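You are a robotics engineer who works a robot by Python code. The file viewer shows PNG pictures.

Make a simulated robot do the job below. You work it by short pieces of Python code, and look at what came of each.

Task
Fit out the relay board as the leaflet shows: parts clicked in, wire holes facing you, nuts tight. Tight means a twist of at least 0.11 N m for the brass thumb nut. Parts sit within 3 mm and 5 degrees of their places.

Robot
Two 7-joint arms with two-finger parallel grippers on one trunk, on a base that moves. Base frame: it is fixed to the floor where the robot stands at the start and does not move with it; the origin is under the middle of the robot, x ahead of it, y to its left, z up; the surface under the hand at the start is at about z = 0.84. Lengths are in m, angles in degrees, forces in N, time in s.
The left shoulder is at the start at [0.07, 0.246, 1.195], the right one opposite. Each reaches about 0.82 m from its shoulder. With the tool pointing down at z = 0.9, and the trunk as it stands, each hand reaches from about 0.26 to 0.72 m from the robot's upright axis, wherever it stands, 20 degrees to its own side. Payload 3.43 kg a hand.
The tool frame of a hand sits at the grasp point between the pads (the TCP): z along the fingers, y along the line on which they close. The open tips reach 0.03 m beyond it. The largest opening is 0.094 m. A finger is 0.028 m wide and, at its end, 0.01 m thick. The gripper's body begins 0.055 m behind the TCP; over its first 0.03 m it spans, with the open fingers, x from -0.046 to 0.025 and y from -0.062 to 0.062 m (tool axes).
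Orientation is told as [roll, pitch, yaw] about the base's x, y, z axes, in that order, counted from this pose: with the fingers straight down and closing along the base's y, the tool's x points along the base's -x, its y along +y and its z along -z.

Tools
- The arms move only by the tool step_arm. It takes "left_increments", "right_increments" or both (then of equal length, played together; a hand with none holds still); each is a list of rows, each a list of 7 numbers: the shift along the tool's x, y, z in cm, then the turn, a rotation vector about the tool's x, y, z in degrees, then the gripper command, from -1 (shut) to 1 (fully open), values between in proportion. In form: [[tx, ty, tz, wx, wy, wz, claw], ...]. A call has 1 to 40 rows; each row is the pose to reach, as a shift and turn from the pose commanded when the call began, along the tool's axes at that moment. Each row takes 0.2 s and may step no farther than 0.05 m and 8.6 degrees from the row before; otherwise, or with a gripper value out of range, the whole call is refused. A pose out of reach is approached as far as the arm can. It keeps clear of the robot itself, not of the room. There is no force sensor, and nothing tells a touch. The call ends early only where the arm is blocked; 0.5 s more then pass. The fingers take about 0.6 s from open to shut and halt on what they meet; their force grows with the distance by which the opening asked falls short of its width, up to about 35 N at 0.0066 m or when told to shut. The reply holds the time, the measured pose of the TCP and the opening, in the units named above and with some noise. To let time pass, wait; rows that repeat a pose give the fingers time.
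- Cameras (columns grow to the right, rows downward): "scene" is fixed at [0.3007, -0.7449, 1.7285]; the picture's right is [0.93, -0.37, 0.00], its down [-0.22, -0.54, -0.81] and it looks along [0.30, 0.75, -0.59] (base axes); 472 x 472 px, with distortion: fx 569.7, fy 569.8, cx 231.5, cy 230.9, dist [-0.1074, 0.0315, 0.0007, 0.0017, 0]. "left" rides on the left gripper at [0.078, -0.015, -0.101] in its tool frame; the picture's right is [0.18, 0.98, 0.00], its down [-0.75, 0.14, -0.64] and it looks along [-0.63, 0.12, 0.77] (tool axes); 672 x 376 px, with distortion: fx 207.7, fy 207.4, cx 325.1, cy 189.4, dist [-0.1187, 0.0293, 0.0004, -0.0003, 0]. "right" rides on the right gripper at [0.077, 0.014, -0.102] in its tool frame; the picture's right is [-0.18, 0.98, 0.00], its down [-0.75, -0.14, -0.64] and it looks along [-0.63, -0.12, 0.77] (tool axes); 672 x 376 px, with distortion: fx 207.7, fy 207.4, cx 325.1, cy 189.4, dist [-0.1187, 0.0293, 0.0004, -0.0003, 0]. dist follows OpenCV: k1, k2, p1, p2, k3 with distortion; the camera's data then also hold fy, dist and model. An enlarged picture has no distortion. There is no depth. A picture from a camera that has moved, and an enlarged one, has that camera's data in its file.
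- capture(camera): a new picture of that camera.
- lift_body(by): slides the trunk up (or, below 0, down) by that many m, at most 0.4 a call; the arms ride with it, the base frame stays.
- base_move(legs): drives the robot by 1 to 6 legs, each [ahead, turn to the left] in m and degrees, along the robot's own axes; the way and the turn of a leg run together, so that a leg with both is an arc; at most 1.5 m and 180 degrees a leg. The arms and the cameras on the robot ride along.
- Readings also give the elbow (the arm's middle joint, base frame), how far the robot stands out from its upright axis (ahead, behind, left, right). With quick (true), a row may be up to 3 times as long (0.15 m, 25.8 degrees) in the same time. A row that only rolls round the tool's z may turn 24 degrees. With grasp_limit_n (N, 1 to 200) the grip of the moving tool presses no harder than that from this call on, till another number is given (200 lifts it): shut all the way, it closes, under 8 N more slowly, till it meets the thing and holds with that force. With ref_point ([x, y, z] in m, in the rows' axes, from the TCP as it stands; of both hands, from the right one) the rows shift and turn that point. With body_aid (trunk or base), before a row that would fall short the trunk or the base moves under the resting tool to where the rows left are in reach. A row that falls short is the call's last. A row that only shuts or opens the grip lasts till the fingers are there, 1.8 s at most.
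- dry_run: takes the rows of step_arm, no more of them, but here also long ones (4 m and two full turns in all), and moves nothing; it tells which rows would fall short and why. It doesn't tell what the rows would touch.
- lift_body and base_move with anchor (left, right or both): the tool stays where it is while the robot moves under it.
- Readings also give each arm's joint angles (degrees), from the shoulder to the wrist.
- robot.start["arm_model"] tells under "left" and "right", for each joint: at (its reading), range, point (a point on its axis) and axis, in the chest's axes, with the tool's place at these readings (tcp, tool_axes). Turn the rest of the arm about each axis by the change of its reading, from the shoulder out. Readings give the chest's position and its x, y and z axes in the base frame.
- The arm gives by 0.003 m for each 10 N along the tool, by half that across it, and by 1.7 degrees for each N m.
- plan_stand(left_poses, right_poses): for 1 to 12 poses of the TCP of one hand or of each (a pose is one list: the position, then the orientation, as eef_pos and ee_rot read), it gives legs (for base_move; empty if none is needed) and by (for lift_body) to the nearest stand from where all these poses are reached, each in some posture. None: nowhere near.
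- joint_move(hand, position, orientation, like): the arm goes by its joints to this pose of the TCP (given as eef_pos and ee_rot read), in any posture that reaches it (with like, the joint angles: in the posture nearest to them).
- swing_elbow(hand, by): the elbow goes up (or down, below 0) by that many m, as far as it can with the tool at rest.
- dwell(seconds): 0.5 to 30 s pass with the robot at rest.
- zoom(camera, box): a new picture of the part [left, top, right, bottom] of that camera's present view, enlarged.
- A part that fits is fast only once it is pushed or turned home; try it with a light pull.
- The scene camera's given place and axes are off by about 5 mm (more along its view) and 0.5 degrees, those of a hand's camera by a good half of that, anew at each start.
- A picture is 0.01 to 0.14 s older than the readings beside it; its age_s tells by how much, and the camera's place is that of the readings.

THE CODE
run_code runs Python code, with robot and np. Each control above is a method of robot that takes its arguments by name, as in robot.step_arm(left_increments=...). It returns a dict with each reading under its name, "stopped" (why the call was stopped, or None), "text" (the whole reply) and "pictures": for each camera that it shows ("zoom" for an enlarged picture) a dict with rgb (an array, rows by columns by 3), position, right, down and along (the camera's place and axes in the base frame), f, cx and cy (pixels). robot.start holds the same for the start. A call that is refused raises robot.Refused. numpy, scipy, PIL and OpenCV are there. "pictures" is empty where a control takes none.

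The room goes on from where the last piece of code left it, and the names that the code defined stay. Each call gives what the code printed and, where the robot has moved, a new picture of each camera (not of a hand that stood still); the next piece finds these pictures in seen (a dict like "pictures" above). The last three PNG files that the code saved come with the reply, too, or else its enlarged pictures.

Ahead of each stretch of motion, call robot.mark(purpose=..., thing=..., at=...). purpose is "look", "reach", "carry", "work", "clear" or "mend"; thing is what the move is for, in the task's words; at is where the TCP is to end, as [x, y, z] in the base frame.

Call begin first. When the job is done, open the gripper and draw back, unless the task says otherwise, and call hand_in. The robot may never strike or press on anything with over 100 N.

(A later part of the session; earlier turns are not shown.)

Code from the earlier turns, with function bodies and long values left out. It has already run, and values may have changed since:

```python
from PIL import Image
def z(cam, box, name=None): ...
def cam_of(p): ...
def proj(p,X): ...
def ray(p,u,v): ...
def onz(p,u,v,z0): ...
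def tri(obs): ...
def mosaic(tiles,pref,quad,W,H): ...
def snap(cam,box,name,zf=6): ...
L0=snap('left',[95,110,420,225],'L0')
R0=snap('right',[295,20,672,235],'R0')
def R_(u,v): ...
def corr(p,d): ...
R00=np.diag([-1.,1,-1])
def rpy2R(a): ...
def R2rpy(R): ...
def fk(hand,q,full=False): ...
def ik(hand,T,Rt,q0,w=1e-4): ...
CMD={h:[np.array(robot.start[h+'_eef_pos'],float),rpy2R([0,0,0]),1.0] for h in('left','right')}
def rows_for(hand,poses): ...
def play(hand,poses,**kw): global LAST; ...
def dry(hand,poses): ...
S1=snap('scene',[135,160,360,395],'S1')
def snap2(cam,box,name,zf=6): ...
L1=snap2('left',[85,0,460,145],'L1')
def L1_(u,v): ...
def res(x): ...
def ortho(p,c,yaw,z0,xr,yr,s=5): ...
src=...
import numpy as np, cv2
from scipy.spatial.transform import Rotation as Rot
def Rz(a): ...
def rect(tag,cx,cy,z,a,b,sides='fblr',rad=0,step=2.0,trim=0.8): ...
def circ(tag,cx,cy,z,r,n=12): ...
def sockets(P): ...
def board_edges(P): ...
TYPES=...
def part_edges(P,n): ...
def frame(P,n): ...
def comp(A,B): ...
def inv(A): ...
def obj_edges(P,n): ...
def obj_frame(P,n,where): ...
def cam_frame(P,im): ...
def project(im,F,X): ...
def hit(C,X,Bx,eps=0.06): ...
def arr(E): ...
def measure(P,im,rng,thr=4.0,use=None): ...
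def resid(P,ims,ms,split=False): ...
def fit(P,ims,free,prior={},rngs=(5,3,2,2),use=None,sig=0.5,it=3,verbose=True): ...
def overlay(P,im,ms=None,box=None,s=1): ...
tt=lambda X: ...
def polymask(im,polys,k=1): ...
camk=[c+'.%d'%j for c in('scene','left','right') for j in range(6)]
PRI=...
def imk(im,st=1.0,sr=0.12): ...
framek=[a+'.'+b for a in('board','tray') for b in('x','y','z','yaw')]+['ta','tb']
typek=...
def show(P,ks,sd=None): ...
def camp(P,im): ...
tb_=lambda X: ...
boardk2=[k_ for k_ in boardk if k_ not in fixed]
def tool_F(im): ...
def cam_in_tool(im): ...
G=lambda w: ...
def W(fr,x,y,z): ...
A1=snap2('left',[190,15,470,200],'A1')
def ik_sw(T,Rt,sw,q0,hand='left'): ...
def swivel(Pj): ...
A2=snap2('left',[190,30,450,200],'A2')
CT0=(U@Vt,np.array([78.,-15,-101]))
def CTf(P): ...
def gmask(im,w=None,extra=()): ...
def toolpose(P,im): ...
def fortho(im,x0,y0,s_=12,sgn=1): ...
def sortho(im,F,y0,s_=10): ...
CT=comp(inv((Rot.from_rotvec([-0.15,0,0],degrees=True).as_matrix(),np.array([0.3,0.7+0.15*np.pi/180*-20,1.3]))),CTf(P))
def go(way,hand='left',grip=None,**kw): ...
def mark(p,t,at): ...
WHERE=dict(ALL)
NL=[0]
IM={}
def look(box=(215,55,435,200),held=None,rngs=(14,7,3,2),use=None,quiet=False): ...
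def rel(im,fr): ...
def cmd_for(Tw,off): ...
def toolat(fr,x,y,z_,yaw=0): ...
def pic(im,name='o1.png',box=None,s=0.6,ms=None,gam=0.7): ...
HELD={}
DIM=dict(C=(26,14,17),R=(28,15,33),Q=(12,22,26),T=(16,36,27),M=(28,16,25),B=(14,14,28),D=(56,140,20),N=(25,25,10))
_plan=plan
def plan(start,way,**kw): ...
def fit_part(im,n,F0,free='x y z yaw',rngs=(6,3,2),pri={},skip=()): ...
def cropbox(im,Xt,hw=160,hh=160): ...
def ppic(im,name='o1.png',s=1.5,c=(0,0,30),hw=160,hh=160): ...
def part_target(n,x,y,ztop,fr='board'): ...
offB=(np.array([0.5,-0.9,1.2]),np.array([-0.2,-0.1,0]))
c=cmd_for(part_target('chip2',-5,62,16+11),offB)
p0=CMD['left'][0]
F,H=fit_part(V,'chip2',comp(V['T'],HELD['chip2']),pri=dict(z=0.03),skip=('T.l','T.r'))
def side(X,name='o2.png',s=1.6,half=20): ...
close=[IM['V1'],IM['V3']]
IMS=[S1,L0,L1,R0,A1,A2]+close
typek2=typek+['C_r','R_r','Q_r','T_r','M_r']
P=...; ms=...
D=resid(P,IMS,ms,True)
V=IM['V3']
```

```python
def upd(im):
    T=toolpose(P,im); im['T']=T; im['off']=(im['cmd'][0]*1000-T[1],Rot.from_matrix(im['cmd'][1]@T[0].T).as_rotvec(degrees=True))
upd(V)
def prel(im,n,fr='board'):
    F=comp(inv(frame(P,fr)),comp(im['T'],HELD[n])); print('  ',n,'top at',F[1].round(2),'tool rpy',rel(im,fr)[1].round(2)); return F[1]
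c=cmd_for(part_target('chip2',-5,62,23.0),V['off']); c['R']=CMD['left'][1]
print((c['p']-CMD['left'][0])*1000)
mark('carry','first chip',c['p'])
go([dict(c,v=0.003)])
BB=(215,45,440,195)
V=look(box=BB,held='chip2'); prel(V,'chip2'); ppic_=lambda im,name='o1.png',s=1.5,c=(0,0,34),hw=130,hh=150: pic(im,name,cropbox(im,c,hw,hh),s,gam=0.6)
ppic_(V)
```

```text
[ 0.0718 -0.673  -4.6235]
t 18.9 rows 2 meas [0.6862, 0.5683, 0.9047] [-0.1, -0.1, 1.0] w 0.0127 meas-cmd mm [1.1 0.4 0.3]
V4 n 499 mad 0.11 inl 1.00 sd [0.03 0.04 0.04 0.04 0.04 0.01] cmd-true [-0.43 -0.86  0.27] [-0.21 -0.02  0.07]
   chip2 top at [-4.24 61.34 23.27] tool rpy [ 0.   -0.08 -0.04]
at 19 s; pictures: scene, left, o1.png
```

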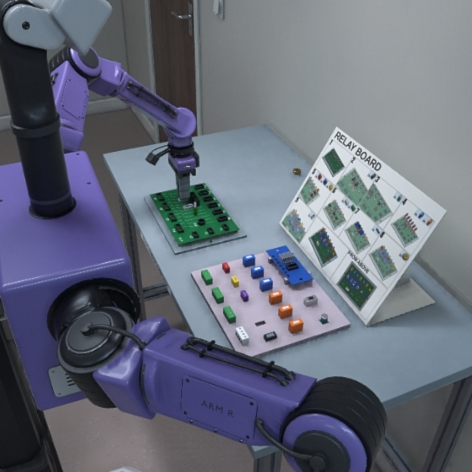

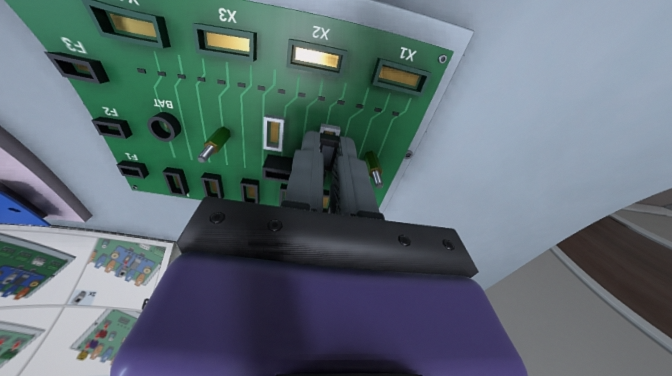

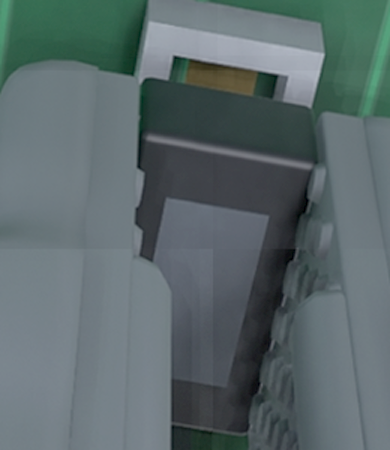

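```python
for n in ('V1','V2','V3','V4'): print(n,[round(P[n+'.%d'%j],2) for j in range(6)],IM[n]['read']['left_joint angles'],IM[n]['read']['chest position'],IM[n]['read']['left_elbow'])
LAST=robot.dwell(seconds=1.0)
V=look(box=BB,held='chip2'); prel(V,'chip2'); print([round(P[V['name']+'.%d'%j],2) for j in range(6)],LAST['left_eef_pos'],LAST['left_joint angles'],LAST['left_elbow'],V['position'],IM['V4']['position'])
ppic_(V,s=0.5)
```

```text
V1 [np.float64(0.93), np.float64(0.05), np.float64(0.14), np.float64(0.02), np.float64(-0.06), np.float64(-0.02)] [124.8, -0.2, 33.0, 106.7, -41.3, -39.7, 77.9] [0.266, -0.0009, 1.1944] [0.5866, 0.2298, 1.3386]
V2 [np.float64(-0.22), np.float64(0.05), np.float64(-0.27), np.float64(0.04), np.float64(-0.01), np.float64(-0.03)] [124.9, -0.8, 32.9, 106.5, -41.2, -39.9, 78.2] [0.2662, -0.0011, 1.1944] [0.5864, 0.2267, 1.3409]
V3 [np.float64(0.08), np.float64(-0.61), np.float64(-0.17), np.float64(0.02), np.float64(0.02), np.float64(-0.01)] [151.2, 58.4, -15.6, 90.2, -37.0, -56.2, 5.0] [0.2661, -0.0005, 1.195] [0.4317, 0.4968, 1.3093]
V4 [np.float64(-0.49), np.float64(-0.78), np.float64(1.88), np.float64(0.1), np.float64(-0.01), np.float64(0.02)] [150.1, 58.5, -14.9, 90.0, -37.3, -55.5, 5.1] [0.2663, -0.0007, 1.195] [0.4349, 0.4951, 1.308]
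V5 n 500 mad 0.12 inl 0.99 sd [0.03 0.04 0.04 0.04 0.04 0.01] cmd-true [-0.22 -0.89  0.5 ] [-0.17  0.    0.06]
   chip2 top at [-4.43 61.36 23.04] tool rpy [-0.03 -0.1  -0.02]
[np.float64(-0.4), np.float64(-0.82), np.float64(1.74), np.float64(0.1), np.float64(-0.03), np.float64(0.02)] [0.686, 0.5683, 0.9045] [150.1, 58.5, -15.0, 90.0, -37.3, -55.5, 5.0] [0.4311, 0.4967, 1.3058] [0.6079 0.5532 1.0044] [0.6082 0.5531 1.0045]
at 20 s; pictures: scene, o1.png
```

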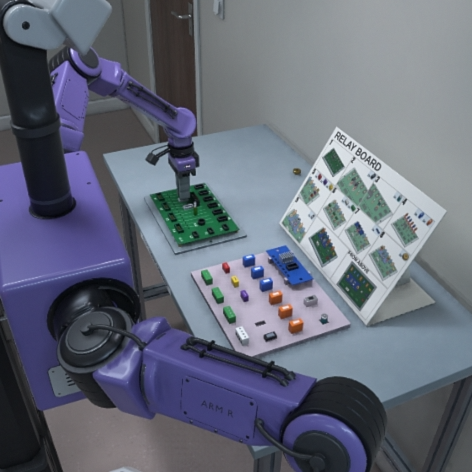

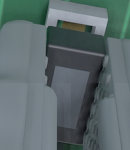

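```python
def nudge(im,n,x,y,ztop,gain=1.0,hold=1,**kw):
    F=comp(inv(frame(P,'board')),comp(im['T'],HELD[n])); d=np.array([x,y,ztop])-F[1]; d[:2]*=gain
    p=CMD['left'][0]+frame(P,'board')[0]@d/1000; print('nudge',d.round(2))
    return play('left',[(p,CMD['left'][1],CMD['left'][2])]*hold,**kw)
nudge(V,'chip2',-5,62,22.5)
V=look(box=BB,held='chip2'); prel(V,'chip2'); print(LAST['left_joint angles'])
ppic_(V,s=0.5)
```

```text
nudge [-0.57  0.64 -0.54]
t 20.7 rows 1 meas [0.6849, 0.5675, 0.904] [-0.1, -0.2, 1.0] w 0.0127 meas-cmd mm [ 0.4 -1.1  0.2]
V6 n 505 mad 0.10 inl 0.99 sd [0.03 0.03 0.03 0.04 0.04 0.01] cmd-true [ 0.26 -0.82  0.73] [-0.22  0.04  0.06]
   chip2 top at [-5.47 61.96 22.28] tool rpy [ 0.02 -0.14 -0.02]
[150.1, 58.6, -15.2, 90.1, -37.4, -55.3, 4.9]
at 21 s; pictures: scene, o1.png
```

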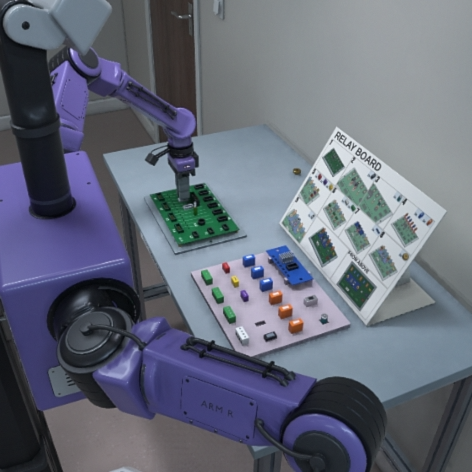

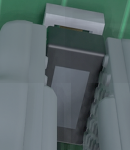

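```python
def ease(d,rows,hold=0,**kw):
    p0,R_t,g=CMD['left']; d=frame(P,'board')[0]@np.array(d,float)/1000
    return play('left',[(p0+np.r_[d[:2]*min(1,2*(i+1)/rows),d[2]*(i+1)/rows],R_t,g) for i in range(rows)]+[(p0+d,R_t,g)]*hold,**kw)
mark('work','first chip into its socket',CMD['left'][0]-[0,0,0.0063])
ease([0.2,0,-4.5],4)
V=look(box=BB,held='chip2'); prel(V,'chip2')
F,H=fit_part(V,'chip2',comp(V['T'],HELD['chip2']),pri=dict(x=0.03),skip=('T.l','T.r'))
ppic_(V,s=1)
```

```text
t 21.8 rows 4 meas [0.6858, 0.5687, 0.902] [0.0, -0.1, 0.9] w 0.0127 meas-cmd mm [1.1 0.1 2.7]
V7 n 495 mad 0.12 inl 1.00 sd [0.03 0.03 0.04 0.04 0.04 0.01] cmd-true [ 0.21 -0.75 -1.85] [-0.32  0.09  0.07]
   chip2 top at [-5.2  61.93 20.35] tool rpy [ 0.12 -0.19 -0.03]
  chip2 n 28 mad 0.10 in tool [ 0.21 -0.04 22.59] [-0.26  0.01 -0.27] sd [0.03 0.04 0.09 0.35]
at 22 s; pictures: scene, o1.png
```

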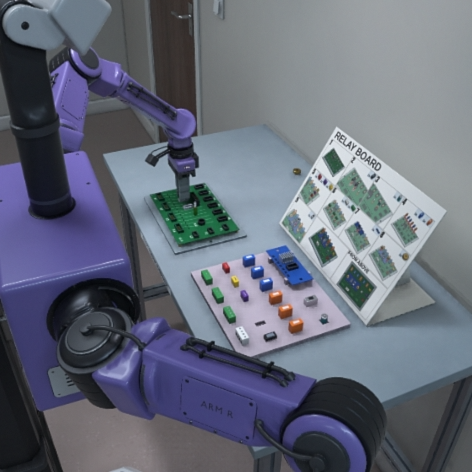

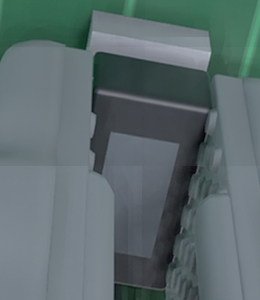

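```python
def plane_view(im,F,Fo,plane,c,ur,vr,s_=20,gam=0.55,grid=1):
    """rectify onto the plane x=c ('x') or y=c ('y') or z=c of object frame Fo; F camera frame"""
    U_,V_=np.meshgrid(np.arange(ur[0],ur[1],np.sign(ur[1]-ur[0])/s_),np.arange(vr[0],vr[1],np.sign(vr[1]-vr[0])/s_)); Cc=np.full_like(U_,c)
    X=np.stack({'x':[Cc,U_,V_],'y':[U_,Cc,V_],'z':[V_,U_,Cc]}[plane],-1)@Fo[0].T+Fo[1]
    u,_=project(im,F,X); u=u.astype(np.float32); o=cv2.remap(im['rgb'],u[...,0],u[...,1],cv2.INTER_CUBIC); o=(255*(o/255.)**gam).astype(np.uint8).copy()
    if grid:
        for j in range(0,o.shape[0],s_): o[j,:(14 if (j//s_)%5==0 else 6)]=(255,255,0)
        for j in range(0,o.shape[1],s_): o[:(14 if (j//s_)%5==0 else 6),j]=(255,255,0)
    return o
v3=IM['V3']; a=plane_view(v3,CT,HELD['chip2'],'x',-13,(10,-10),(5,-20),16)
p_=side(W('tray',-50,-72,0)*1000,None)
b=plane_view(p_,cam_frame(P,p_),frame(P,'tray'),'y',-72+5,(-70,-30),(10,-15),16)
c_=plane_view(p_,cam_frame(P,p_),frame(P,'tray'),'y',-120-7,(-70,-30),(15,-10),16)
Image.fromarray(np.hstack([a,b,c_])).save('o1.png')
```

```text
at 22 s; pictures: o1.png
```

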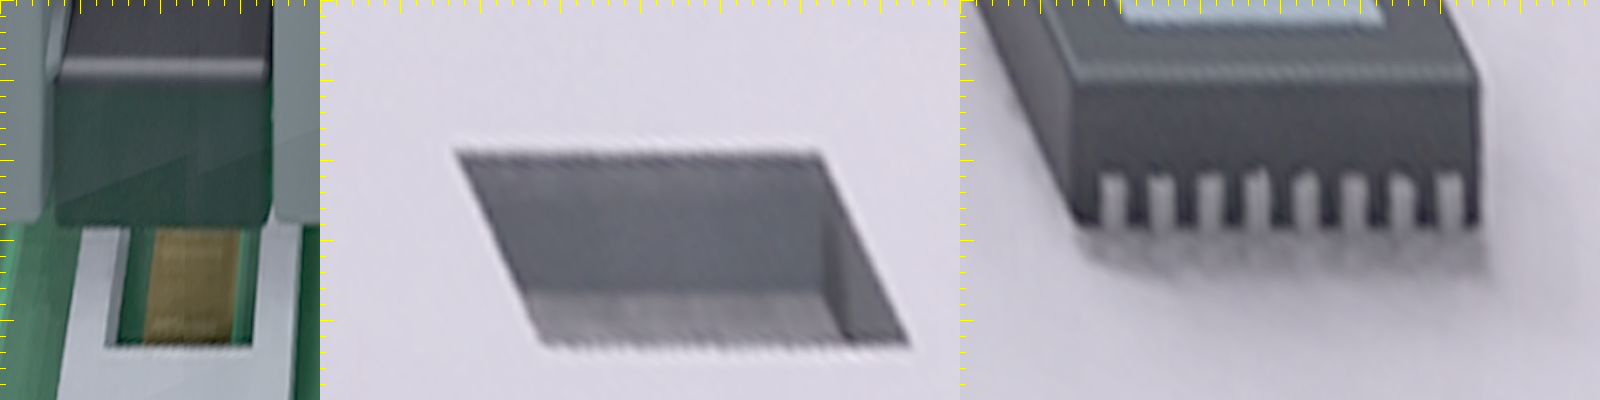

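```python
ease([0.3,0,-2.5],2,hold=1)
V=look(box=BB,held='chip2'); prel(V,'chip2')
F,H=fit_part(V,'chip2',comp(V['T'],HELD['chip2']),pri=dict(x=0.03),skip=('T.l','T.r'))
ppic_(V,s=1)
```

```text
t 22.4 rows 3 meas [0.6846, 0.5685, 0.9006] [0.0, -0.1, 0.8] w 0.0127 meas-cmd mm [-0.4 -0.1  3.8]
V8 n 490 mad 0.11 inl 1.00 sd [0.03 0.03 0.03 0.04 0.04 0.01] cmd-true [ 0.36 -0.7  -2.71] [-0.4   0.11  0.08]
   chip2 top at [-5.04 61.91 18.71] tool rpy [ 0.19 -0.21 -0.04]
  chip2 n 28 mad 0.10 in tool [ 0.21 -0.04 22.59] [-0.26  0.01 -0.27] sd [0.03 0.04 0.09 0.35]
at 22 s; pictures: scene, o1.png
```

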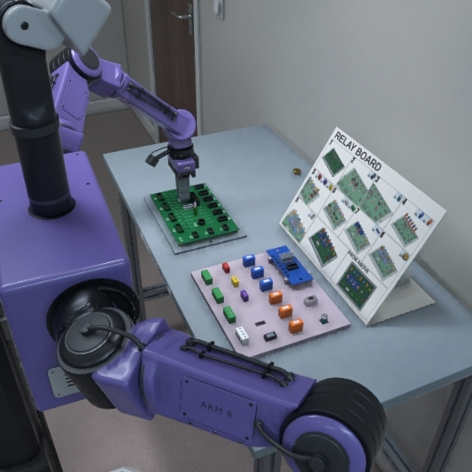

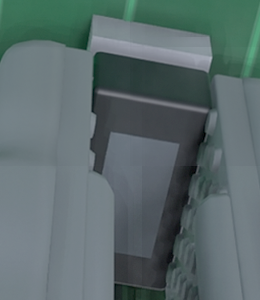

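```python
ease([0,0,-5.5],4,hold=1)
V=look(box=BB,held='chip2'); prel(V,'chip2')
F,H=fit_part(V,'chip2',comp(V['T'],HELD['chip2']),pri=dict(x=0.03),skip=('T.l','T.r'))
ppic_(V,s=1)
```

```text
t 23.5 rows 5 meas [0.6853, 0.567, 0.8978] [0.0, -0.4, 1.1] w 0.0127 meas-cmd mm [ 0.3 -1.6  6.5]
V9 n 371 mad 0.19 inl 0.98 sd [0.03 0.05 0.04 0.06 0.06 0.01] cmd-true [-0.08 -1.86 -4.96] [0.14 0.19 0.12]
   chip2 top at [-4.55 62.85 15.46] tool rpy [-0.34 -0.28 -0.09]
  chip2 n 28 mad 0.09 in tool [ 0.21 -0.04 22.58] [-0.26  0.01 -0.25] sd [0.03 0.03 0.09 0.35]
at 24 s; pictures: scene, o1.png
```

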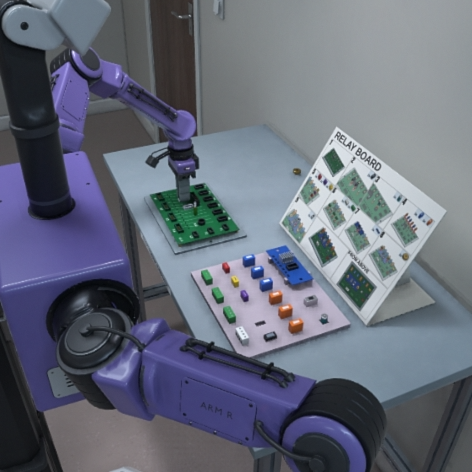

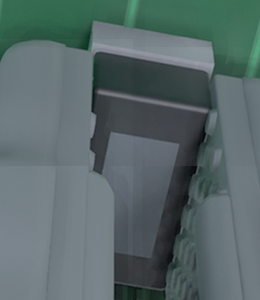

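```python
Q,sd,ms=fit(P,[V],imk(V,1.5,0.3),PRI,rngs=(14,10,7,5,3,2,2))
for k_ in imk(V): P[k_]=Q[k_]
upd(V); prel(V,'chip2'); print([round(float(P[k_]),2) for k_ in imk(V)]); pic(V,ms=ms[0])
```

```text
edges 480 mad px 0.11
   chip2 top at [-4.61 61.93 15.91] tool rpy [ 0.19 -0.32 -0.03]
[0.13, -1.41, 0.29, 0.01, -0.06, -0.08]
at 24 s; pictures: o1.png
```

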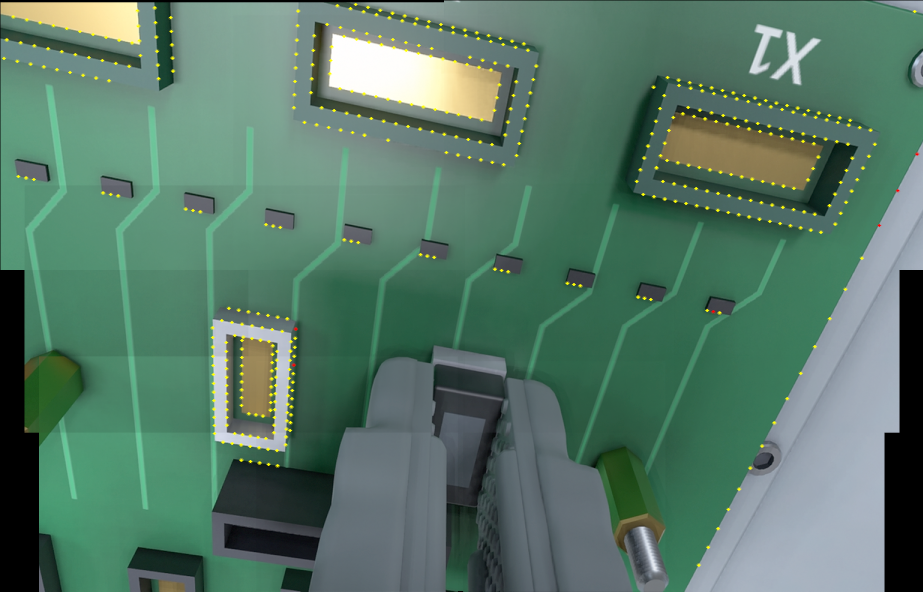

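```python
def look(box=(215,45,440,195),held=None,use=None,quiet=False):
    NL[0]+=1; im=snap2('left',list(box),'V%d'%NL[0]); IM[im['name']]=im
    for n_ in list(IM)[:-4]:
        for k_ in ('sm','valid'): IM[n_].pop(k_,None)
    im['objs']={n:w for n,w in WHERE.items() if n!=held and w is not None}
    near='board' if im['position'][1]>0.31 else 'tray'
    im['objs']={n:w for n,w in im['objs'].items() if w==near}
    extra=[]
    if held:
        F=HELD[held]; t=TYPES.get(held,'N'); a,b,h=DIM[t]; c=F[1]; extra=[(c[0]-a/2-1.5,c[0]+a/2+1.5,c[1]-b/2-1,c[1]+b/2+1,c[2]-(1 if t!='D' else 16),c[2]+h+1.5)]
    gmask(im,extra=extra); ks=imk(im,1.5,0.3); best=None
    for st in ((0,0,0),(1.2,0,0),(-1.2,0,0),(0,1.2,0),(0,-1.2,0)):
        Q=dict(P); Q.update(dict(zip(ks,(*st,0,0,0))))
        pr={k_:(0,1.5 if j<3 else 0.05) for j,k_ in enumerate(ks)}
        Q,sd,ms=fit(Q,[im],ks,pr,rngs=(14,10,7),use=use,verbose=False)
        Q,sd,ms=fit(Q,[im],ks,PRI,rngs=(5,3,2),use=use,verbose=False)
        rr=resid(Q,[im],ms); sc=np.sum(np.abs(rr)<0.5)
        if best is None or sc>best[0]: best=(sc,Q,sd,ms,rr)
    sc,Q,sd,ms,rr=best
    for k_ in ks: P[k_]=Q[k_]
    im['ms']=ms[0]; upd(im)
    if not quiet: print(im['name'],'n',len(rr),'mad %.2f'%np.median(np.abs(rr)),'inl %.2f'%np.mean(np.abs(rr)<1),'sd %.2f'%max(sd[k_] for k_ in ks[:3]),'cmd-true',im['off'][0].round(2),im['off'][1].round(2))
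    return im
print(V['off'])
mark('work','first chip: light pull',CMD['left'][0]+[0,0,0.0073])
ease([0,0,1.9-V['off'][0][2]],3,hold=1)
V=look(held='chip2'); prel(V,'chip2')
F,H=fit_part(V,'chip2',comp(V['T'],HELD['chip2']),pri=dict(x=0.03),skip=('T.l','T.r'))
ppic_(V,s=1)
```

```text
(array([-0.0254, -0.7326, -5.4123]), array([-0.3955,  0.2173,  0.0606]))
t 24.4 rows 4 meas [0.6854, 0.5672, 0.8978] [-0.3, -0.2, 1.0] w 0.0127 meas-cmd mm [ 0.4 -1.4 -0.8]
V10 n 479 mad 0.12 inl 0.99 sd 0.04 cmd-true [-0.1  -0.92  1.88] [-0.12  0.09  0.06]
   chip2 top at [-4.58 62.01 15.93] tool rpy [-0.09 -0.19 -0.03]
  chip2 n 27 mad 0.09 in tool [ 0.21 -0.05 22.58] [-0.26  0.01 -0.26] sd [0.03 0.04 0.09 0.37]
at 24 s; pictures: scene, o1.png
```

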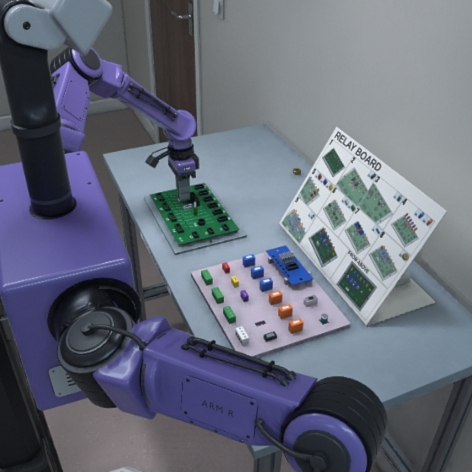

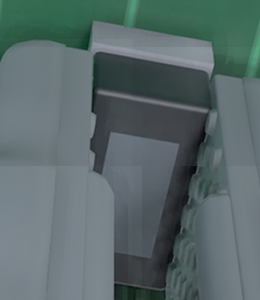

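```python
def placed(n,x,y,ztop):
    WHERE[n]='board'; P.update({n+'@b.x':x,n+'@b.y':y,n+'@b.z':ztop,n+'@b.yaw':0.0})
offT=(np.array([0.6,-1.0,0.9]),np.array([-0.25,-0.08,0])); offB=(np.array([0.25,-0.95,0.6]),np.array([-0.2,0,0.05]))
def release(thing,w):
    p0,R_t,g=CMD['left']; mark('clear',thing,p0+[0,0,0.03])
    play('left',[(p0-[0,0,0.001],R_t,G(w))])
def reach(n,thing,depth,w,zt=0.955,dx=0,w0=None):
    """from the present place over to the part in the tray, tips `depth` below its top"""
    global GT
    GT=toolat('tray',P[n+'.x']+dx,P[n+'.y'],P[TYPES[n]+'_z']+30-depth); c=cmd_for(GT,offT); p0=CMD['left'][0]
    mark('reach',thing,c['p'])
    zc=(P[TYPES[n]+'_z']+30+P['tray.z']+6)/1000
    go([dict(p=p0+[0,0,0.012],v=0.015),dict(p=[p0[0],p0[1],zt],r=0.03),dict(p=[c['p'][0],c['p'][1],zt],R=c['R'],g=G(w),r=min(0.035,zt-zc-0.002)),dict(p=[c['p'][0],c['p'][1],zc],v=0.025),dict(c,v=0.01)])
    V=look(box=(215,30,470,200)); print('  tool-goal',(V['T'][1]-GT[1]).round(2),rel(V,'tray')[1].round(2),LAST['left_joint angles']); return V
def grasp(n,V,g=-1,**kw):
    d=GT[1]-V['T'][1]; p0,R_t,g0=CMD['left']; rows=[]
    d=np.array([0 if abs(d[0])<1 else d[0],0 if abs(d[1])<0.35 else 0.7*d[1],0 if abs(d[2])<1 else d[2]])
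    if np.any(d): rows=[(p0+d/1000,R_t,g0)]
    play('left',rows+[(p0+d/1000,R_t,g)],**kw)
    WHERE[n]=None; F0=obj_frame(P,n,'tray'); HELD[n]=comp(inv(GT),F0)
    V=look(box=(215,30,470,200),held=n)
    F,H=fit_part(V,n,F0,pri=dict(z=0.05),skip=('T.l','T.r','V'),free='x y z yaw' if n!='bat' else 'x y z'); print('  in tray',(comp(inv(frame(P,'tray')),F)[1]-[P[n+'.x'],P[n+'.y'],P[TYPES[n]+'_z']]).round(2)); HELD[n]=H
    return V
release('first chip',23); placed('chip2',-4.8,62,16.1)
V=reach('chip1','second chip',7.6,23); ppic_(V,s=1)
```

```text
t 25.2 rows 1 meas [0.6837, 0.5687, 0.8975] [-0.3, -0.2, 1.0] w 0.0229 meas-cmd mm [-1.3  0.1 -0.1]
t 29.7 rows 21 meas [0.6902, 0.0008, 0.8836] [-0.2, -0.2, 1.0] w 0.0229 meas-cmd mm [-0.6 -0.6  0.1]
V11 n 215 mad 0.17 inl 0.99 sd 0.05 cmd-true [ 0.9  -0.93  1.21] [-0.06  0.04  0.04]
  tool-goal [-0.3  -0.07 -0.31] [-0.19 -0.12 -0.04] [128.5, -15.2, 30.3, 100.6, -20.2, -35.8, 66.4]
at 30 s; pictures: scene, left, o1.png
```

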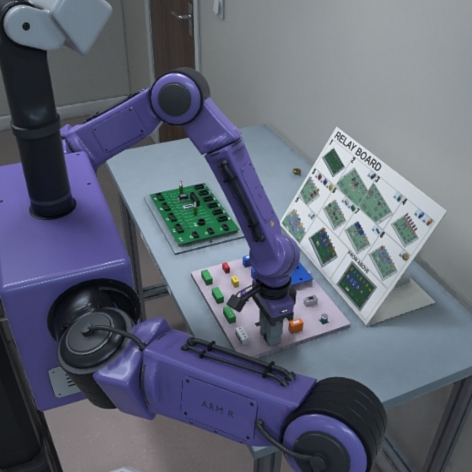

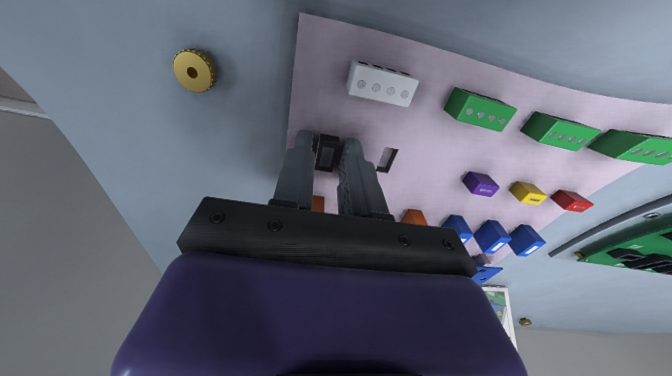

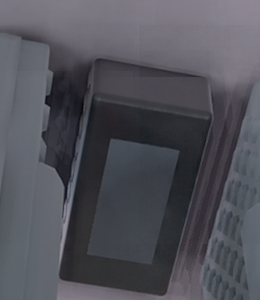

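```python
def carry(n,thing,x,y,ztop,zt=0.957,lift=0.012,box=(215,45,440,195)):
    c=cmd_for(part_target(n,x,y,ztop),offB); p0=CMD['left'][0]; mark('carry',thing,c['p'])
    go([dict(p=p0+[0,0,lift],v=0.008),dict(p=[p0[0],p0[1],zt],r=min(0.045,zt-p0[2]-lift-0.002)),dict(p=[c['p'][0],c['p'][1],zt],R=c['R'],r=min(0.03,zt-c['p'][2]-0.012)),dict(c,p=c['p']+[0,0,0.008],v=0.02),dict(c,v=0.005)])
    V=look(box=box,held=n); chk(V,n); return V
def chk(V,n,fix='z'):
    F,H=fit_part(V,n,comp(V['T'],HELD[n]),pri={fix:0.03},skip=('T.l','T.r','V'),free='x y z yaw' if n!='bat' else 'x y z')
    HELD[n]=(HELD[n][0],H[1]); return prel(V,n)
V=grasp('chip1',V)
V=carry('chip1','second chip',-5,20,23.7)
def chk_placed(V,n):
    Q,sd,ms=fit(P,[V],[n+'@b.'+k_ for k_ in('x','y','z','yaw')],{},rngs=(4,2,2),use=[n],verbose=False); print('  placed',n,[round(float(Q[n+'@b.'+k_]),2) for k_ in('x','y','z','yaw')],'sd z %.2f'%sd[n+'@b.z']); return Q
chk_placed(V,'chip2')
pic(V,ms=V['ms'],s=0.5)
```

```text
t 30.3 rows 1 meas [0.6902, 0.0008, 0.8834] [-0.2, -0.2, 1.0] w 0.0127 meas-cmd mm [-0.6 -0.6 -0.1]
V12 n 154 mad 0.16 inl 0.99 sd 0.11 cmd-true [ 0.95 -1.03  1.48] [-0.05  0.05  0.06]
  chip1 n 27 mad 0.05 in tool [-0.47 -0.05 21.82] [0.2  0.13 0.05] sd [0.05 0.03 0.05 0.36]
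  in tray [ 0.16 -0.08 -0.  ]
t 34.9 rows 21 meas [0.6855, 0.5258, 0.9051] [-0.2, -0.2, 1.0] w 0.0127 meas-cmd mm [ 0.3 -0.7  0.8]
V13 n 467 mad 0.11 inl 1.00 sd 0.04 cmd-true [-0.48 -1.39  0.43] [-0.02  0.08  0.08]
  chip1 n 27 mad 0.08 in tool [-0.52 -0.06 21.82] [ 0.2   0.13 -0.11] sd [0.05 0.04 0.03 0.39]
   chip1 top at [-4.18 20.35 23.87] tool rpy [-0.18 -0.08 -0.03]
  placed chip2 [-4.14, 62.44, 15.03, -0.14] sd z 1.24
at 35 s; pictures: scene, left, o1.png
```

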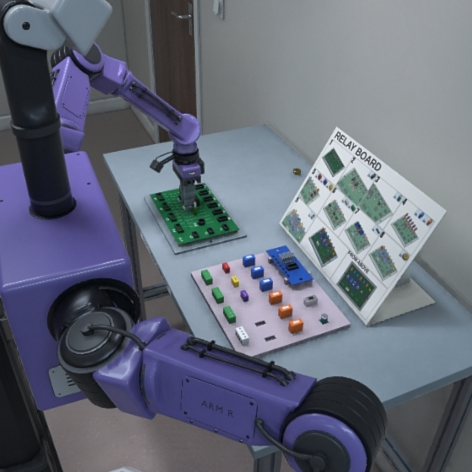

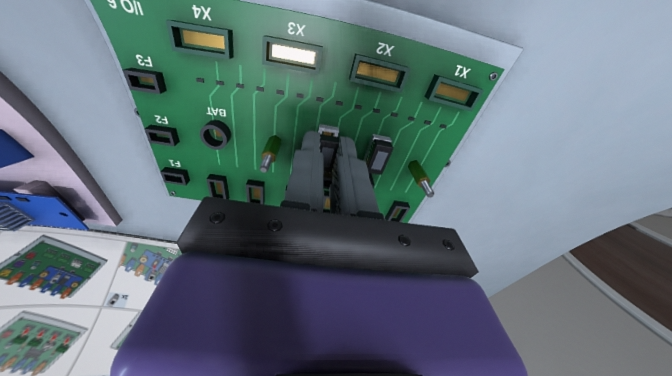

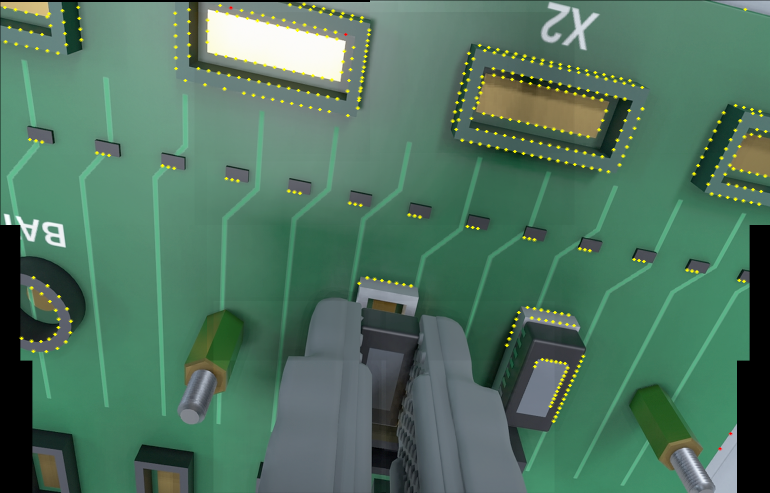

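```python
def center(V,n,x,y,z_,tol=0.33,gain=0.7,tries=2,box=(215,45,440,195)):
    for i in range(tries+1):
        c=comp(inv(frame(P,'board')),comp(V['T'],HELD[n]))[1]; e=np.array([x,y,z_])-c
        if np.abs(e[:2]).max()<tol: return V,True
        if i==tries: break
        ease([e[0]*gain,e[1]*gain,e[2] if i==0 else 0],2); V=look(box=box,held=n); prel(V,n)
    return V,False
def press(V,n,thing,zseat,force=20,rate=1.6,box=(215,45,440,195),dxy=(0,0)):
    c=comp(inv(frame(P,'board')),comp(V['T'],HELD[n]))[1]
    d=zseat-c[2]-force*0.3+(0.6-V['off'][0][2])
    mark('work',thing+': press home',CMD['left'][0]+[0,0,(zseat-c[2])/1000])
    ease([*dxy,d],max(2,int(np.ceil(abs(d)/rate))),hold=1); V=look(box=box,held=n); c=chk(V,n,'x'); print('  force %.0f N'%((0.6-V['off'][0][2])/0.3)); return V,c
def pull(V,n,thing,force=4.5,box=(215,45,440,195)):
    d=0.6+force*0.3-V['off'][0][2]; mark('work',thing+': light pull',CMD['left'][0]+[0,0,d/1000])
    ease([0,0,d],3); V=look(box=box,held=n); c=chk(V,n,'x'); print('  pull %.1f N'%((V['off'][0][2]-0.6)/0.3)); return V,c
V,ok=center(V,'chip1',-4.9,20,22.6)
if ok:
    V,c=press(V,'chip1','second chip',16.0)
    if abs(c[2]-16)<0.3: V,c=pull(V,'chip1','second chip')
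ppic_(V,s=1)
```

```text
t 35.6 rows 2 meas [0.6845, 0.5261, 0.9039] [-0.2, -0.2, 1.0] w 0.0127 meas-cmd mm [-0.2 -0.1  0.9]
V14 n 460 mad 0.10 inl 0.99 sd 0.04 cmd-true [ 0.01 -1.23  0.81] [-0.06  0.15  0.04]
   chip1 top at [-5.15 19.97 22.22] tool rpy [-0.14 -0.14  0.01]
t 37.5 rows 9 meas [0.6849, 0.526, 0.8966] [0.0, -0.4, 0.9] w 0.0127 meas-cmd mm [ 0.2 -0.2  6. ]
V15 n 423 mad 0.10 inl 1.00 sd 0.04 cmd-true [ 0.08 -1.1  -5.31] [-0.29  0.32  0.19]
  chip1 n 27 mad 0.07 in tool [-0.52 -0.05 21.81] [ 0.2   0.13 -0.13] sd [0.03 0.04 0.09 0.38]
   chip1 top at [-5.16 19.93 15.93] tool rpy [ 0.08 -0.32 -0.14]
  force 20 N
t 38.4 rows 3 meas [0.685, 0.5262, 0.8966] [-0.3, -0.2, 0.9] w 0.0127 meas-cmd mm [ 0.3 -0.  -1.3]
V16 n 434 mad 0.10 inl 0.99 sd 0.04 cmd-true [ 0.01 -1.32  1.93] [0.03 0.19 0.14]
  chip1 n 27 mad 0.06 in tool [-0.52 -0.06 21.8 ] [ 0.2   0.13 -0.1 ] sd [0.03 0.04 0.09 0.36]
   chip1 top at [-5.13 20.02 15.96] tool rpy [-0.24 -0.18 -0.09]
  pull 4.4 N
at 38 s; pictures: scene, left, o1.png
```

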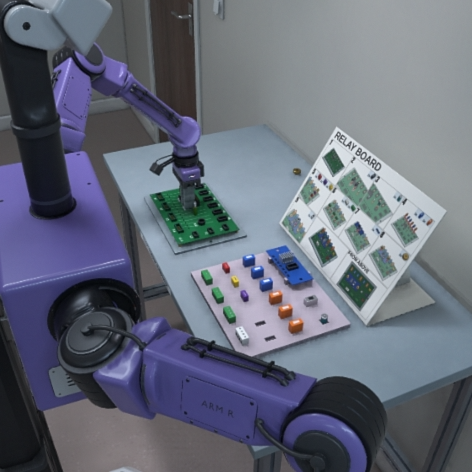

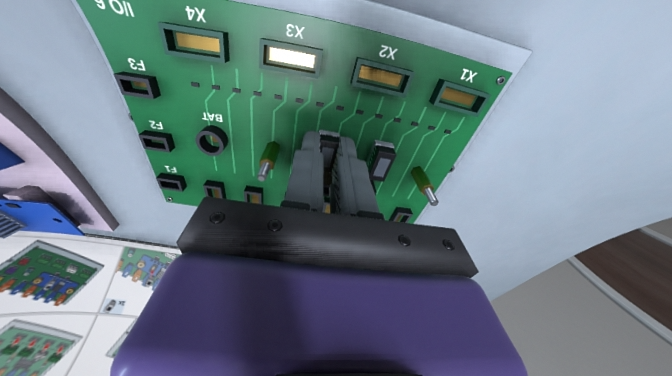

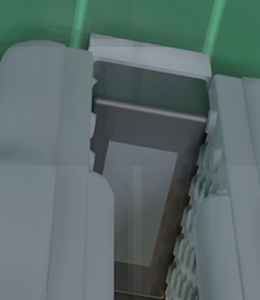

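```python
release('second chip',23); placed('chip1',-5.2,20,16.1); P['chip2@b.x']=-4.73
offT=(np.array([0.75,-1.0,1.1]),np.array([-0.15,-0.03,0.03])); offB=(np.array([-0.05,-1.25,0.55]),np.array([-0.1,0.08,0.05]))
V=reach('bat','battery',10.5,24); pic(V,ms=V['ms'],s=0.5)
```

```text
t 39.0 rows 1 meas [0.6849, 0.5263, 0.8967] [-0.3, -0.2, 0.9] w 0.0228 meas-cmd mm [ 0.2  0.1 -0.2]
t 43.9 rows 21 meas [0.8204, 0.0029, 0.8872] [0.0, -0.1, 1.0] w 0.0237 meas-cmd mm [-0.5 -0.9 -0. ]
V17 n 266 mad 0.36 inl 0.88 sd 0.05 cmd-true [ 0.55 -0.92  0.94] [-0.17 -0.07  0.03]
  tool-goal [ 0.2  -0.08  0.16] [ 0.02  0.04 -0.  ] [111.5, -11.8, 28.4, 67.0, -14.1, -58.1, 58.3]
at 44 s; pictures: scene, left, o1.png
```

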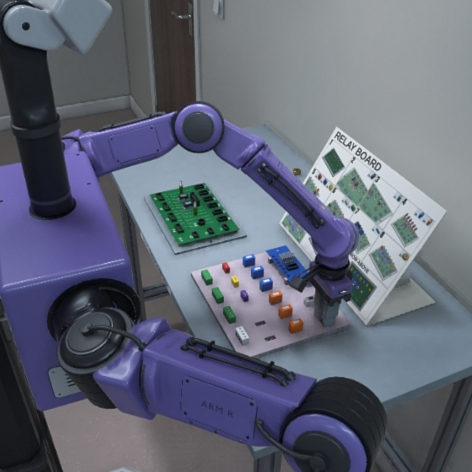

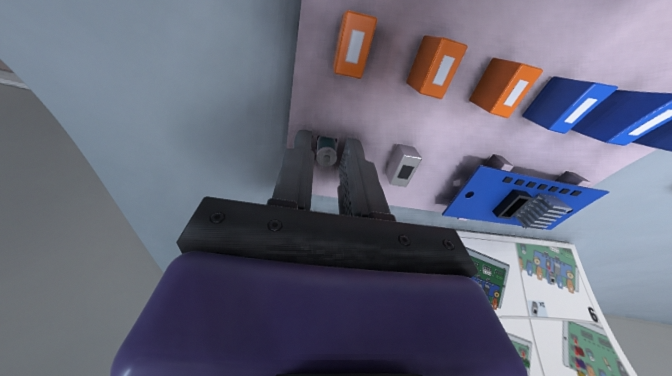

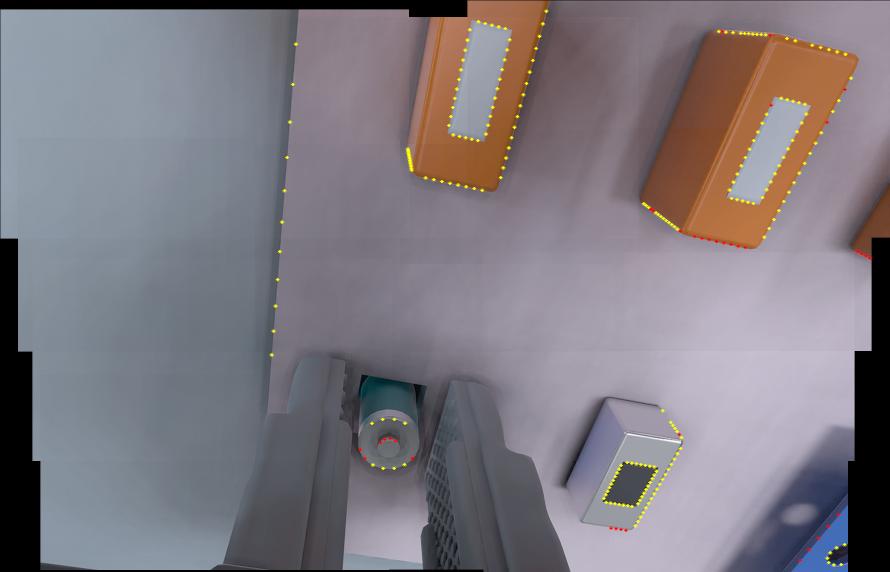

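```python
P.update(M_a=28,M_b=15,M_r=0.6,R_a=28,R_b=15,R_r=1.0,Q_a=12,Q_b=22,Q_r=1.2,C_a=26,C_b=14,C_r=0.8,B_nh=1.5)
V11=IM['V11']; IMS=[S1,L0,L1,A1,A2,IM['V1'],IM['V3'],V11,V]
for im in IMS: im['wt']=1 if im['name'] in('S1','L0','L1','A1') else 0.6
P,sd,ms=fit(P,IMS,camk[:12]+sum([imk(i,1.0,0.15) for i in IMS if i['cam']=='left'],[])+framek[:8]+typek2,PRI,rngs=(4,3,2,2))
show(P,camk[6:12]);show(P,framek[:8]);show(P,typek2)
D=resid(P,IMS,ms,True)
for im in IMS: print(im['name'],'%.2f'%np.median(np.abs(np.concatenate([v for k_,v in D.items() if k_[0]==im['name']]))),end='; ')
upd(V); print(rel(V,'tray'))
a=overlay(P,V,ms[-1],[540,560,760,820],2.5); b=overlay(P,V,ms[-1],[930,640,1150,900],2.5)
Image.fromarray((255*(np.hstack([a,b])/255.)**0.7).astype(np.uint8)).save('o1.png')
```

```text
edges 14384 mad px 0.14
left.0 -0.89, left.1 1.54, left.2 -0.88, left.3 -0.39, left.4 0.33, left.5 -0.09
board.x 689.67, board.y 507.28, board.z 857.13, board.yaw 1.10, tray.x 737.01, tray.y 123.09, tray.z 848.99, tray.yaw 1.09
C_z 10.12, C_a 25.49, C_b 13.57, C_la 16.03, C_lb 8.05, R_z 25.17, R_a 27.79, R_b 14.56, R_la 14.01, R_lb 6.02, Q_z 17.95, Q_a 11.44, Q_b 21.14, Q_la 2.57, Q_lb 11.19, M_z 16.97, M_a 27.52, M_b 14.30, M_la 12.08, M_lb 9.06, T_z 19.04, T_a 16.08, T_b 35.88, T_dx 1.02, T_dp 8.40, T_dr 2.06, B_z 16.54, B_r 6.81, B_nh 0.83, B_nr 2.22, D_z 18.21, D_a 55.71, D_b 139.82, D_hx -0.02, D_hy 59.96, D_hr 3.75, D_sx 0.44, D_sy -10.17, D_sa 27.70, D_sb 15.77, D_sh 7.34, D_sw 2.33, C_r 0.46, R_r 0.77, Q_r 0.44, T_r 0.81, M_r 0.09
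S1 0.16; L0 0.13; L1 0.15; A1 0.12; A2 0.30; V1 0.30; V3 0.12; V11 0.15; V17 0.30; (array([  80.2149, -120.0803,   36.1803]), array([0.0405, 0.0743, 0.0201]))
at 44 s; pictures: o1.png
```

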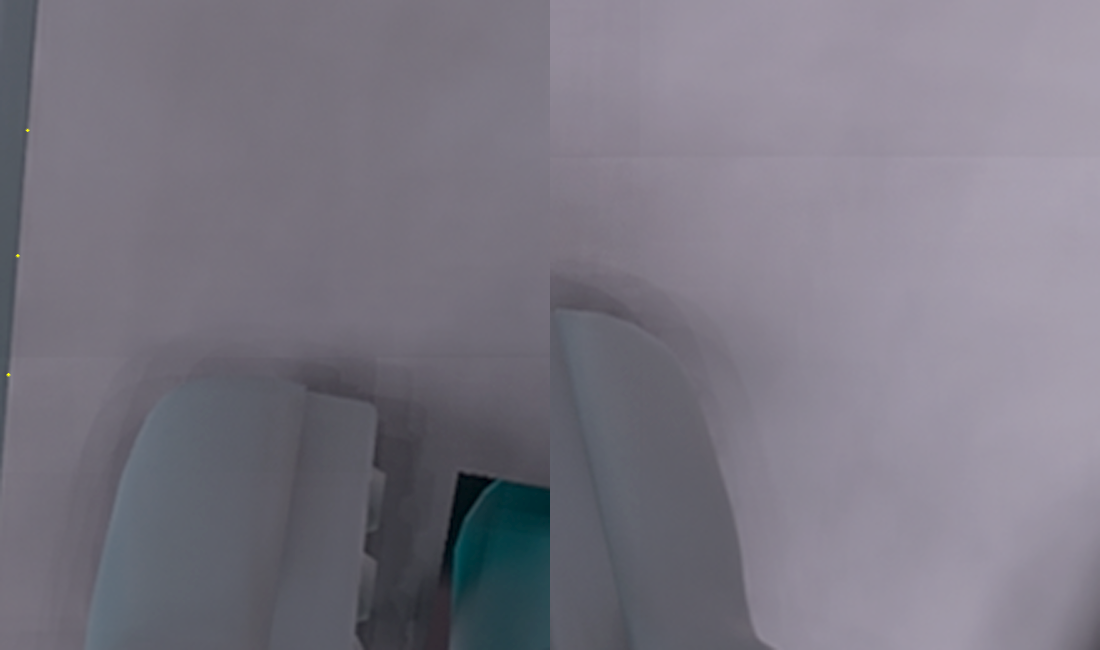

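```python
src=src.replace("E+=rect(n+'T',0,0,-r,a-2*r","lz=P.get(t+'_lz',0); E+=rect(n+'T',0,0,-r-lz,a-2*r").replace("-b/2+r,b/2-r,-h,-r))","-b/2+r,b/2-r,-h,-r-lz))")
open('mf.py','w').write(src); exec(src)
P.update({'board.x':690.75,'board.y':507.51,'board.z':858.17,'board.yaw':1.08,'tray.x':738.05,'tray.y':123.32,'tray.z':850.05,'tray.yaw':1.07})
Rl=CT0[0]
for im in IMS:
    if im['cam']=='left':
        for j,d in enumerate((1.06,0.23,1.05)): P[im['name']+'.%d'%j]+=d
Rs=np.array([S1['right'],S1['down'],S1['along']])
for j,d in enumerate(Rs@np.array([1.06,0.23,1.05])): P['scene.%d'%j]+=d
P.update(M_a=28,M_b=15,M_r=0.6,R_a=28,R_b=15,R_r=1.0,Q_a=12,Q_b=22,Q_r=1.2,C_a=26,C_b=14,C_r=0.8,T_a=16,T_b=36,T_r=0.8)
typek3=[k_ for k_ in typek2 if k_[2:] not in('a','b') or k_[0]=='D']+[t+'_lz' for t in 'CRQTM']
P,sd,ms=fit(P,IMS,camk[:12]+sum([imk(i,1.0,0.15) for i in IMS if i['cam']=='left'],[])+framek[4:8]+typek3,PRI,rngs=(4,3,2,2))
show(P,camk[6:12]);show(P,framek[:8]);show(P,typek3)
D=resid(P,IMS,ms,True)
for im in IMS: print(im['name'],'%.2f'%np.median(np.abs(np.concatenate([v for k_,v in D.items() if k_[0]==im['name']]))),end='; ')
upd(V); print(rel(V,'tray'),V['off'])
a=overlay(P,V,ms[-1],cropbox(V,(0,0,22),110,130),2.3); b=overlay(P,V,ms[-1],cropbox(V,(0,60,22),110,130),2.3)
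Image.fromarray((255*(np.hstack([a[:590],b[:590]])/255.)**0.7).astype(np.uint8)).save('o1.png')
```

```text
edges 14276 mad px 0.13
left.0 -0.78, left.1 2.93, left.2 -1.05, left.3 -0.40, left.4 0.30, left.5 -0.08
board.x 690.75, board.y 507.51, board.z 858.17, board.yaw 1.08, tray.x 737.97, tray.y 123.32, tray.z 850.03, tray.yaw 1.07
C_z 10.11, C_la 16.03, C_lb 8.06, R_z 25.23, R_la 14.01, R_lb 6.03, Q_z 18.21, Q_la 2.47, Q_lb 11.15, M_z 16.99, M_la 12.08, M_lb 9.06, T_z 19.06, T_dx 1.00, T_dp 8.40, T_dr 2.06, B_z 16.55, B_r 6.81, B_nh 0.81, B_nr 2.21, D_z 18.21, D_a 55.71, D_b 139.83, D_hx -0.02, D_hy 59.96, D_hr 3.75, D_sx 0.45, D_sy -10.17, D_sa 27.71, D_sb 15.80, D_sh 7.34, D_sw 2.35, C_r 0.08, R_r 1.08, Q_r 1.29, T_r 0.73, M_r 0.77, C_lz 0.65, R_lz 0.21, Q_lz 0.33, T_lz 0.19, M_lz -0.01
S1 0.14; L0 0.13; L1 0.16; A1 0.12; A2 0.40; V1 0.29; V3 0.12; V11 0.19; V17 0.27; (array([  80.2188, -120.0845,   36.226 ]), array([0.026 , 0.0664, 0.0275])) (array([ 0.5088, -0.9298,  0.951 ]), array([-0.1747, -0.0969,  0.0004]))
at 44 s; pictures: o1.png
```

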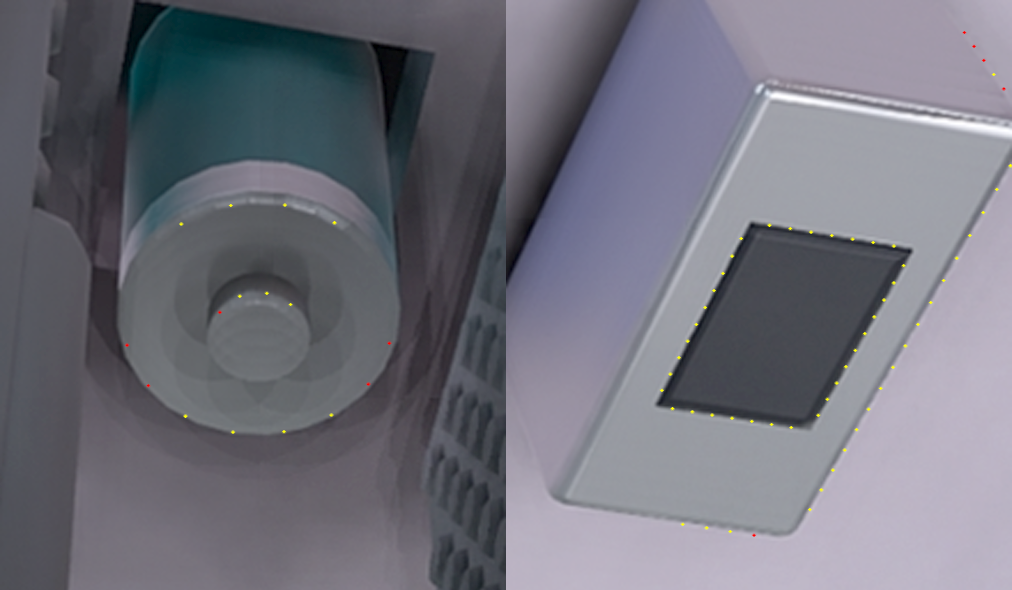

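```python
src=src.replace("circ(n+'o',0,0,0,P['B_r'],16)","circ(n+'o',0,0,0,P['B_r'],36)"); open('mf.py','w').write(src); exec(src)
P.update(C_r=0.5,C_lz=0.45)
V=grasp('bat',V)
V=carry('bat','battery',2,-66,38.3,lift=0.014,zt=0.962)
ppic(V,s=2,c=(0,0,34),hw=130,hh=150)
side(comp(V['T'],HELD['bat'])[1]-[0,0,20],'o2.png',s=2.2)
```

```text
t 44.4 rows 1 meas [0.8206, 0.0028, 0.887] [0.0, -0.1, 1.0] w 0.013 meas-cmd mm [-0.3 -1.  -0.2]
V18 n 259 mad 0.31 inl 0.83 sd 0.06 cmd-true [ 0.26 -0.88  1.23] [-0.17 -0.09  0.01]
  bat n 14 mad 0.23 in tool [ 0.36  0.08 19.4 ] [-0.03 -0.06 -0.02] sd [0.06 0.13 0.05]
  in tray [ 0.08 -0.05 -0.  ]
t 48.8 rows 20 meas [0.6939, 0.4395, 0.9158] [0.0, -0.1, 1.0] w 0.013 meas-cmd mm [-0.4 -0.7 -0.6]
V19 n 622 mad 0.14 inl 0.99 sd 0.03 cmd-true [-0.11 -1.58  1.39] [-0.08 -0.02  0.02]
  bat n 19 mad 0.47 in tool [ 0.29  0.06 19.4 ] [-0.03 -0.06 -0.02] sd [0.05 0.09 0.03]
   bat top at [  2.1  -65.69  37.46] tool rpy [-0.02  0.1   0.03]
at 49 s; pictures: scene, left, o1.png, o2.png
```

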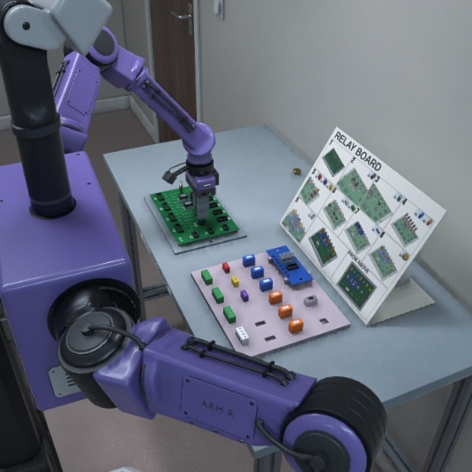

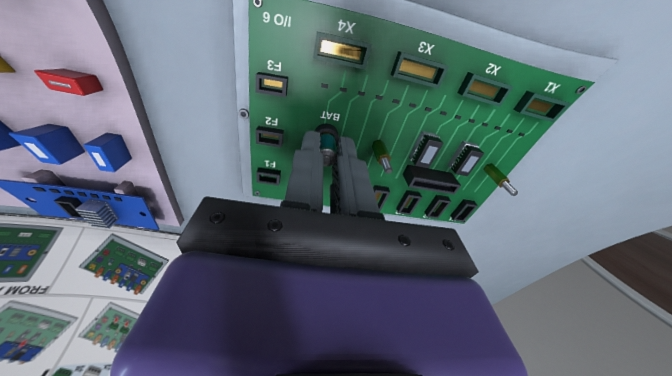

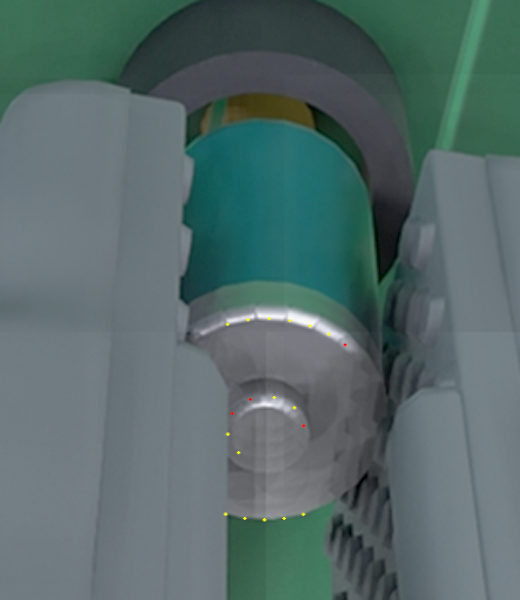

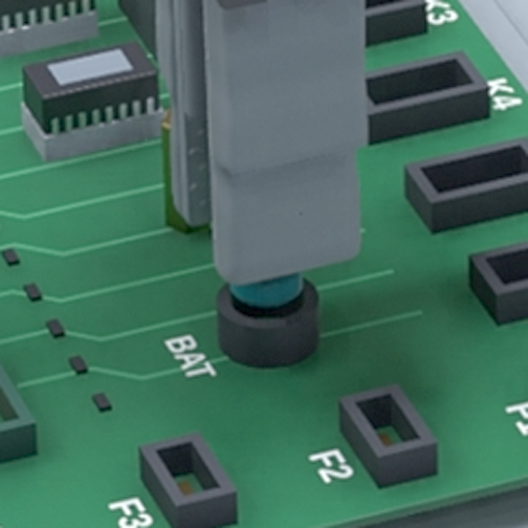

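```python
cb=cropbox(V,(0,0,34),130,150); uv=np.array([int(cb[0])+258/2,int(cb[1])+120/2])
Ls=np.arange(20,28,0.05); us,_=project(V,CT,np.array([[HELD['bat'][1][0]+7,1.5,HELD['bat'][1][2]+l] for l in Ls])); Lb=Ls[np.argmin(np.abs(us[:,1]-uv[1]))]; print('length',Lb)
mark('work','battery into its holder',CMD['left'][0]-[0,0,0.012])
ease([0,-0.25,-7],4)
V=look(held='bat'); c=chk(V,'bat','x'); ppic_(V,s=1)
```

```text
length 25.60000000000008
t 49.9 rows 4 meas [0.6952, 0.4407, 0.9101] [0.0, -0.1, 1.0] w 0.013 meas-cmd mm [0.9 0.7 0.7]
V20 n 572 mad 0.15 inl 0.97 sd 0.03 cmd-true [-0.16 -1.5   0.89] [-0.1  -0.06  0.05]
  bat n 19 mad 0.45 in tool [ 0.29  0.12 19.43] [-0.03 -0.06 -0.02] sd [0.03 0.11 0.1 ]
   bat top at [  2.14 -65.96  30.94] tool rpy [ 0.    0.14 -0.  ]
at 50 s; pictures: scene, left, o1.png
```

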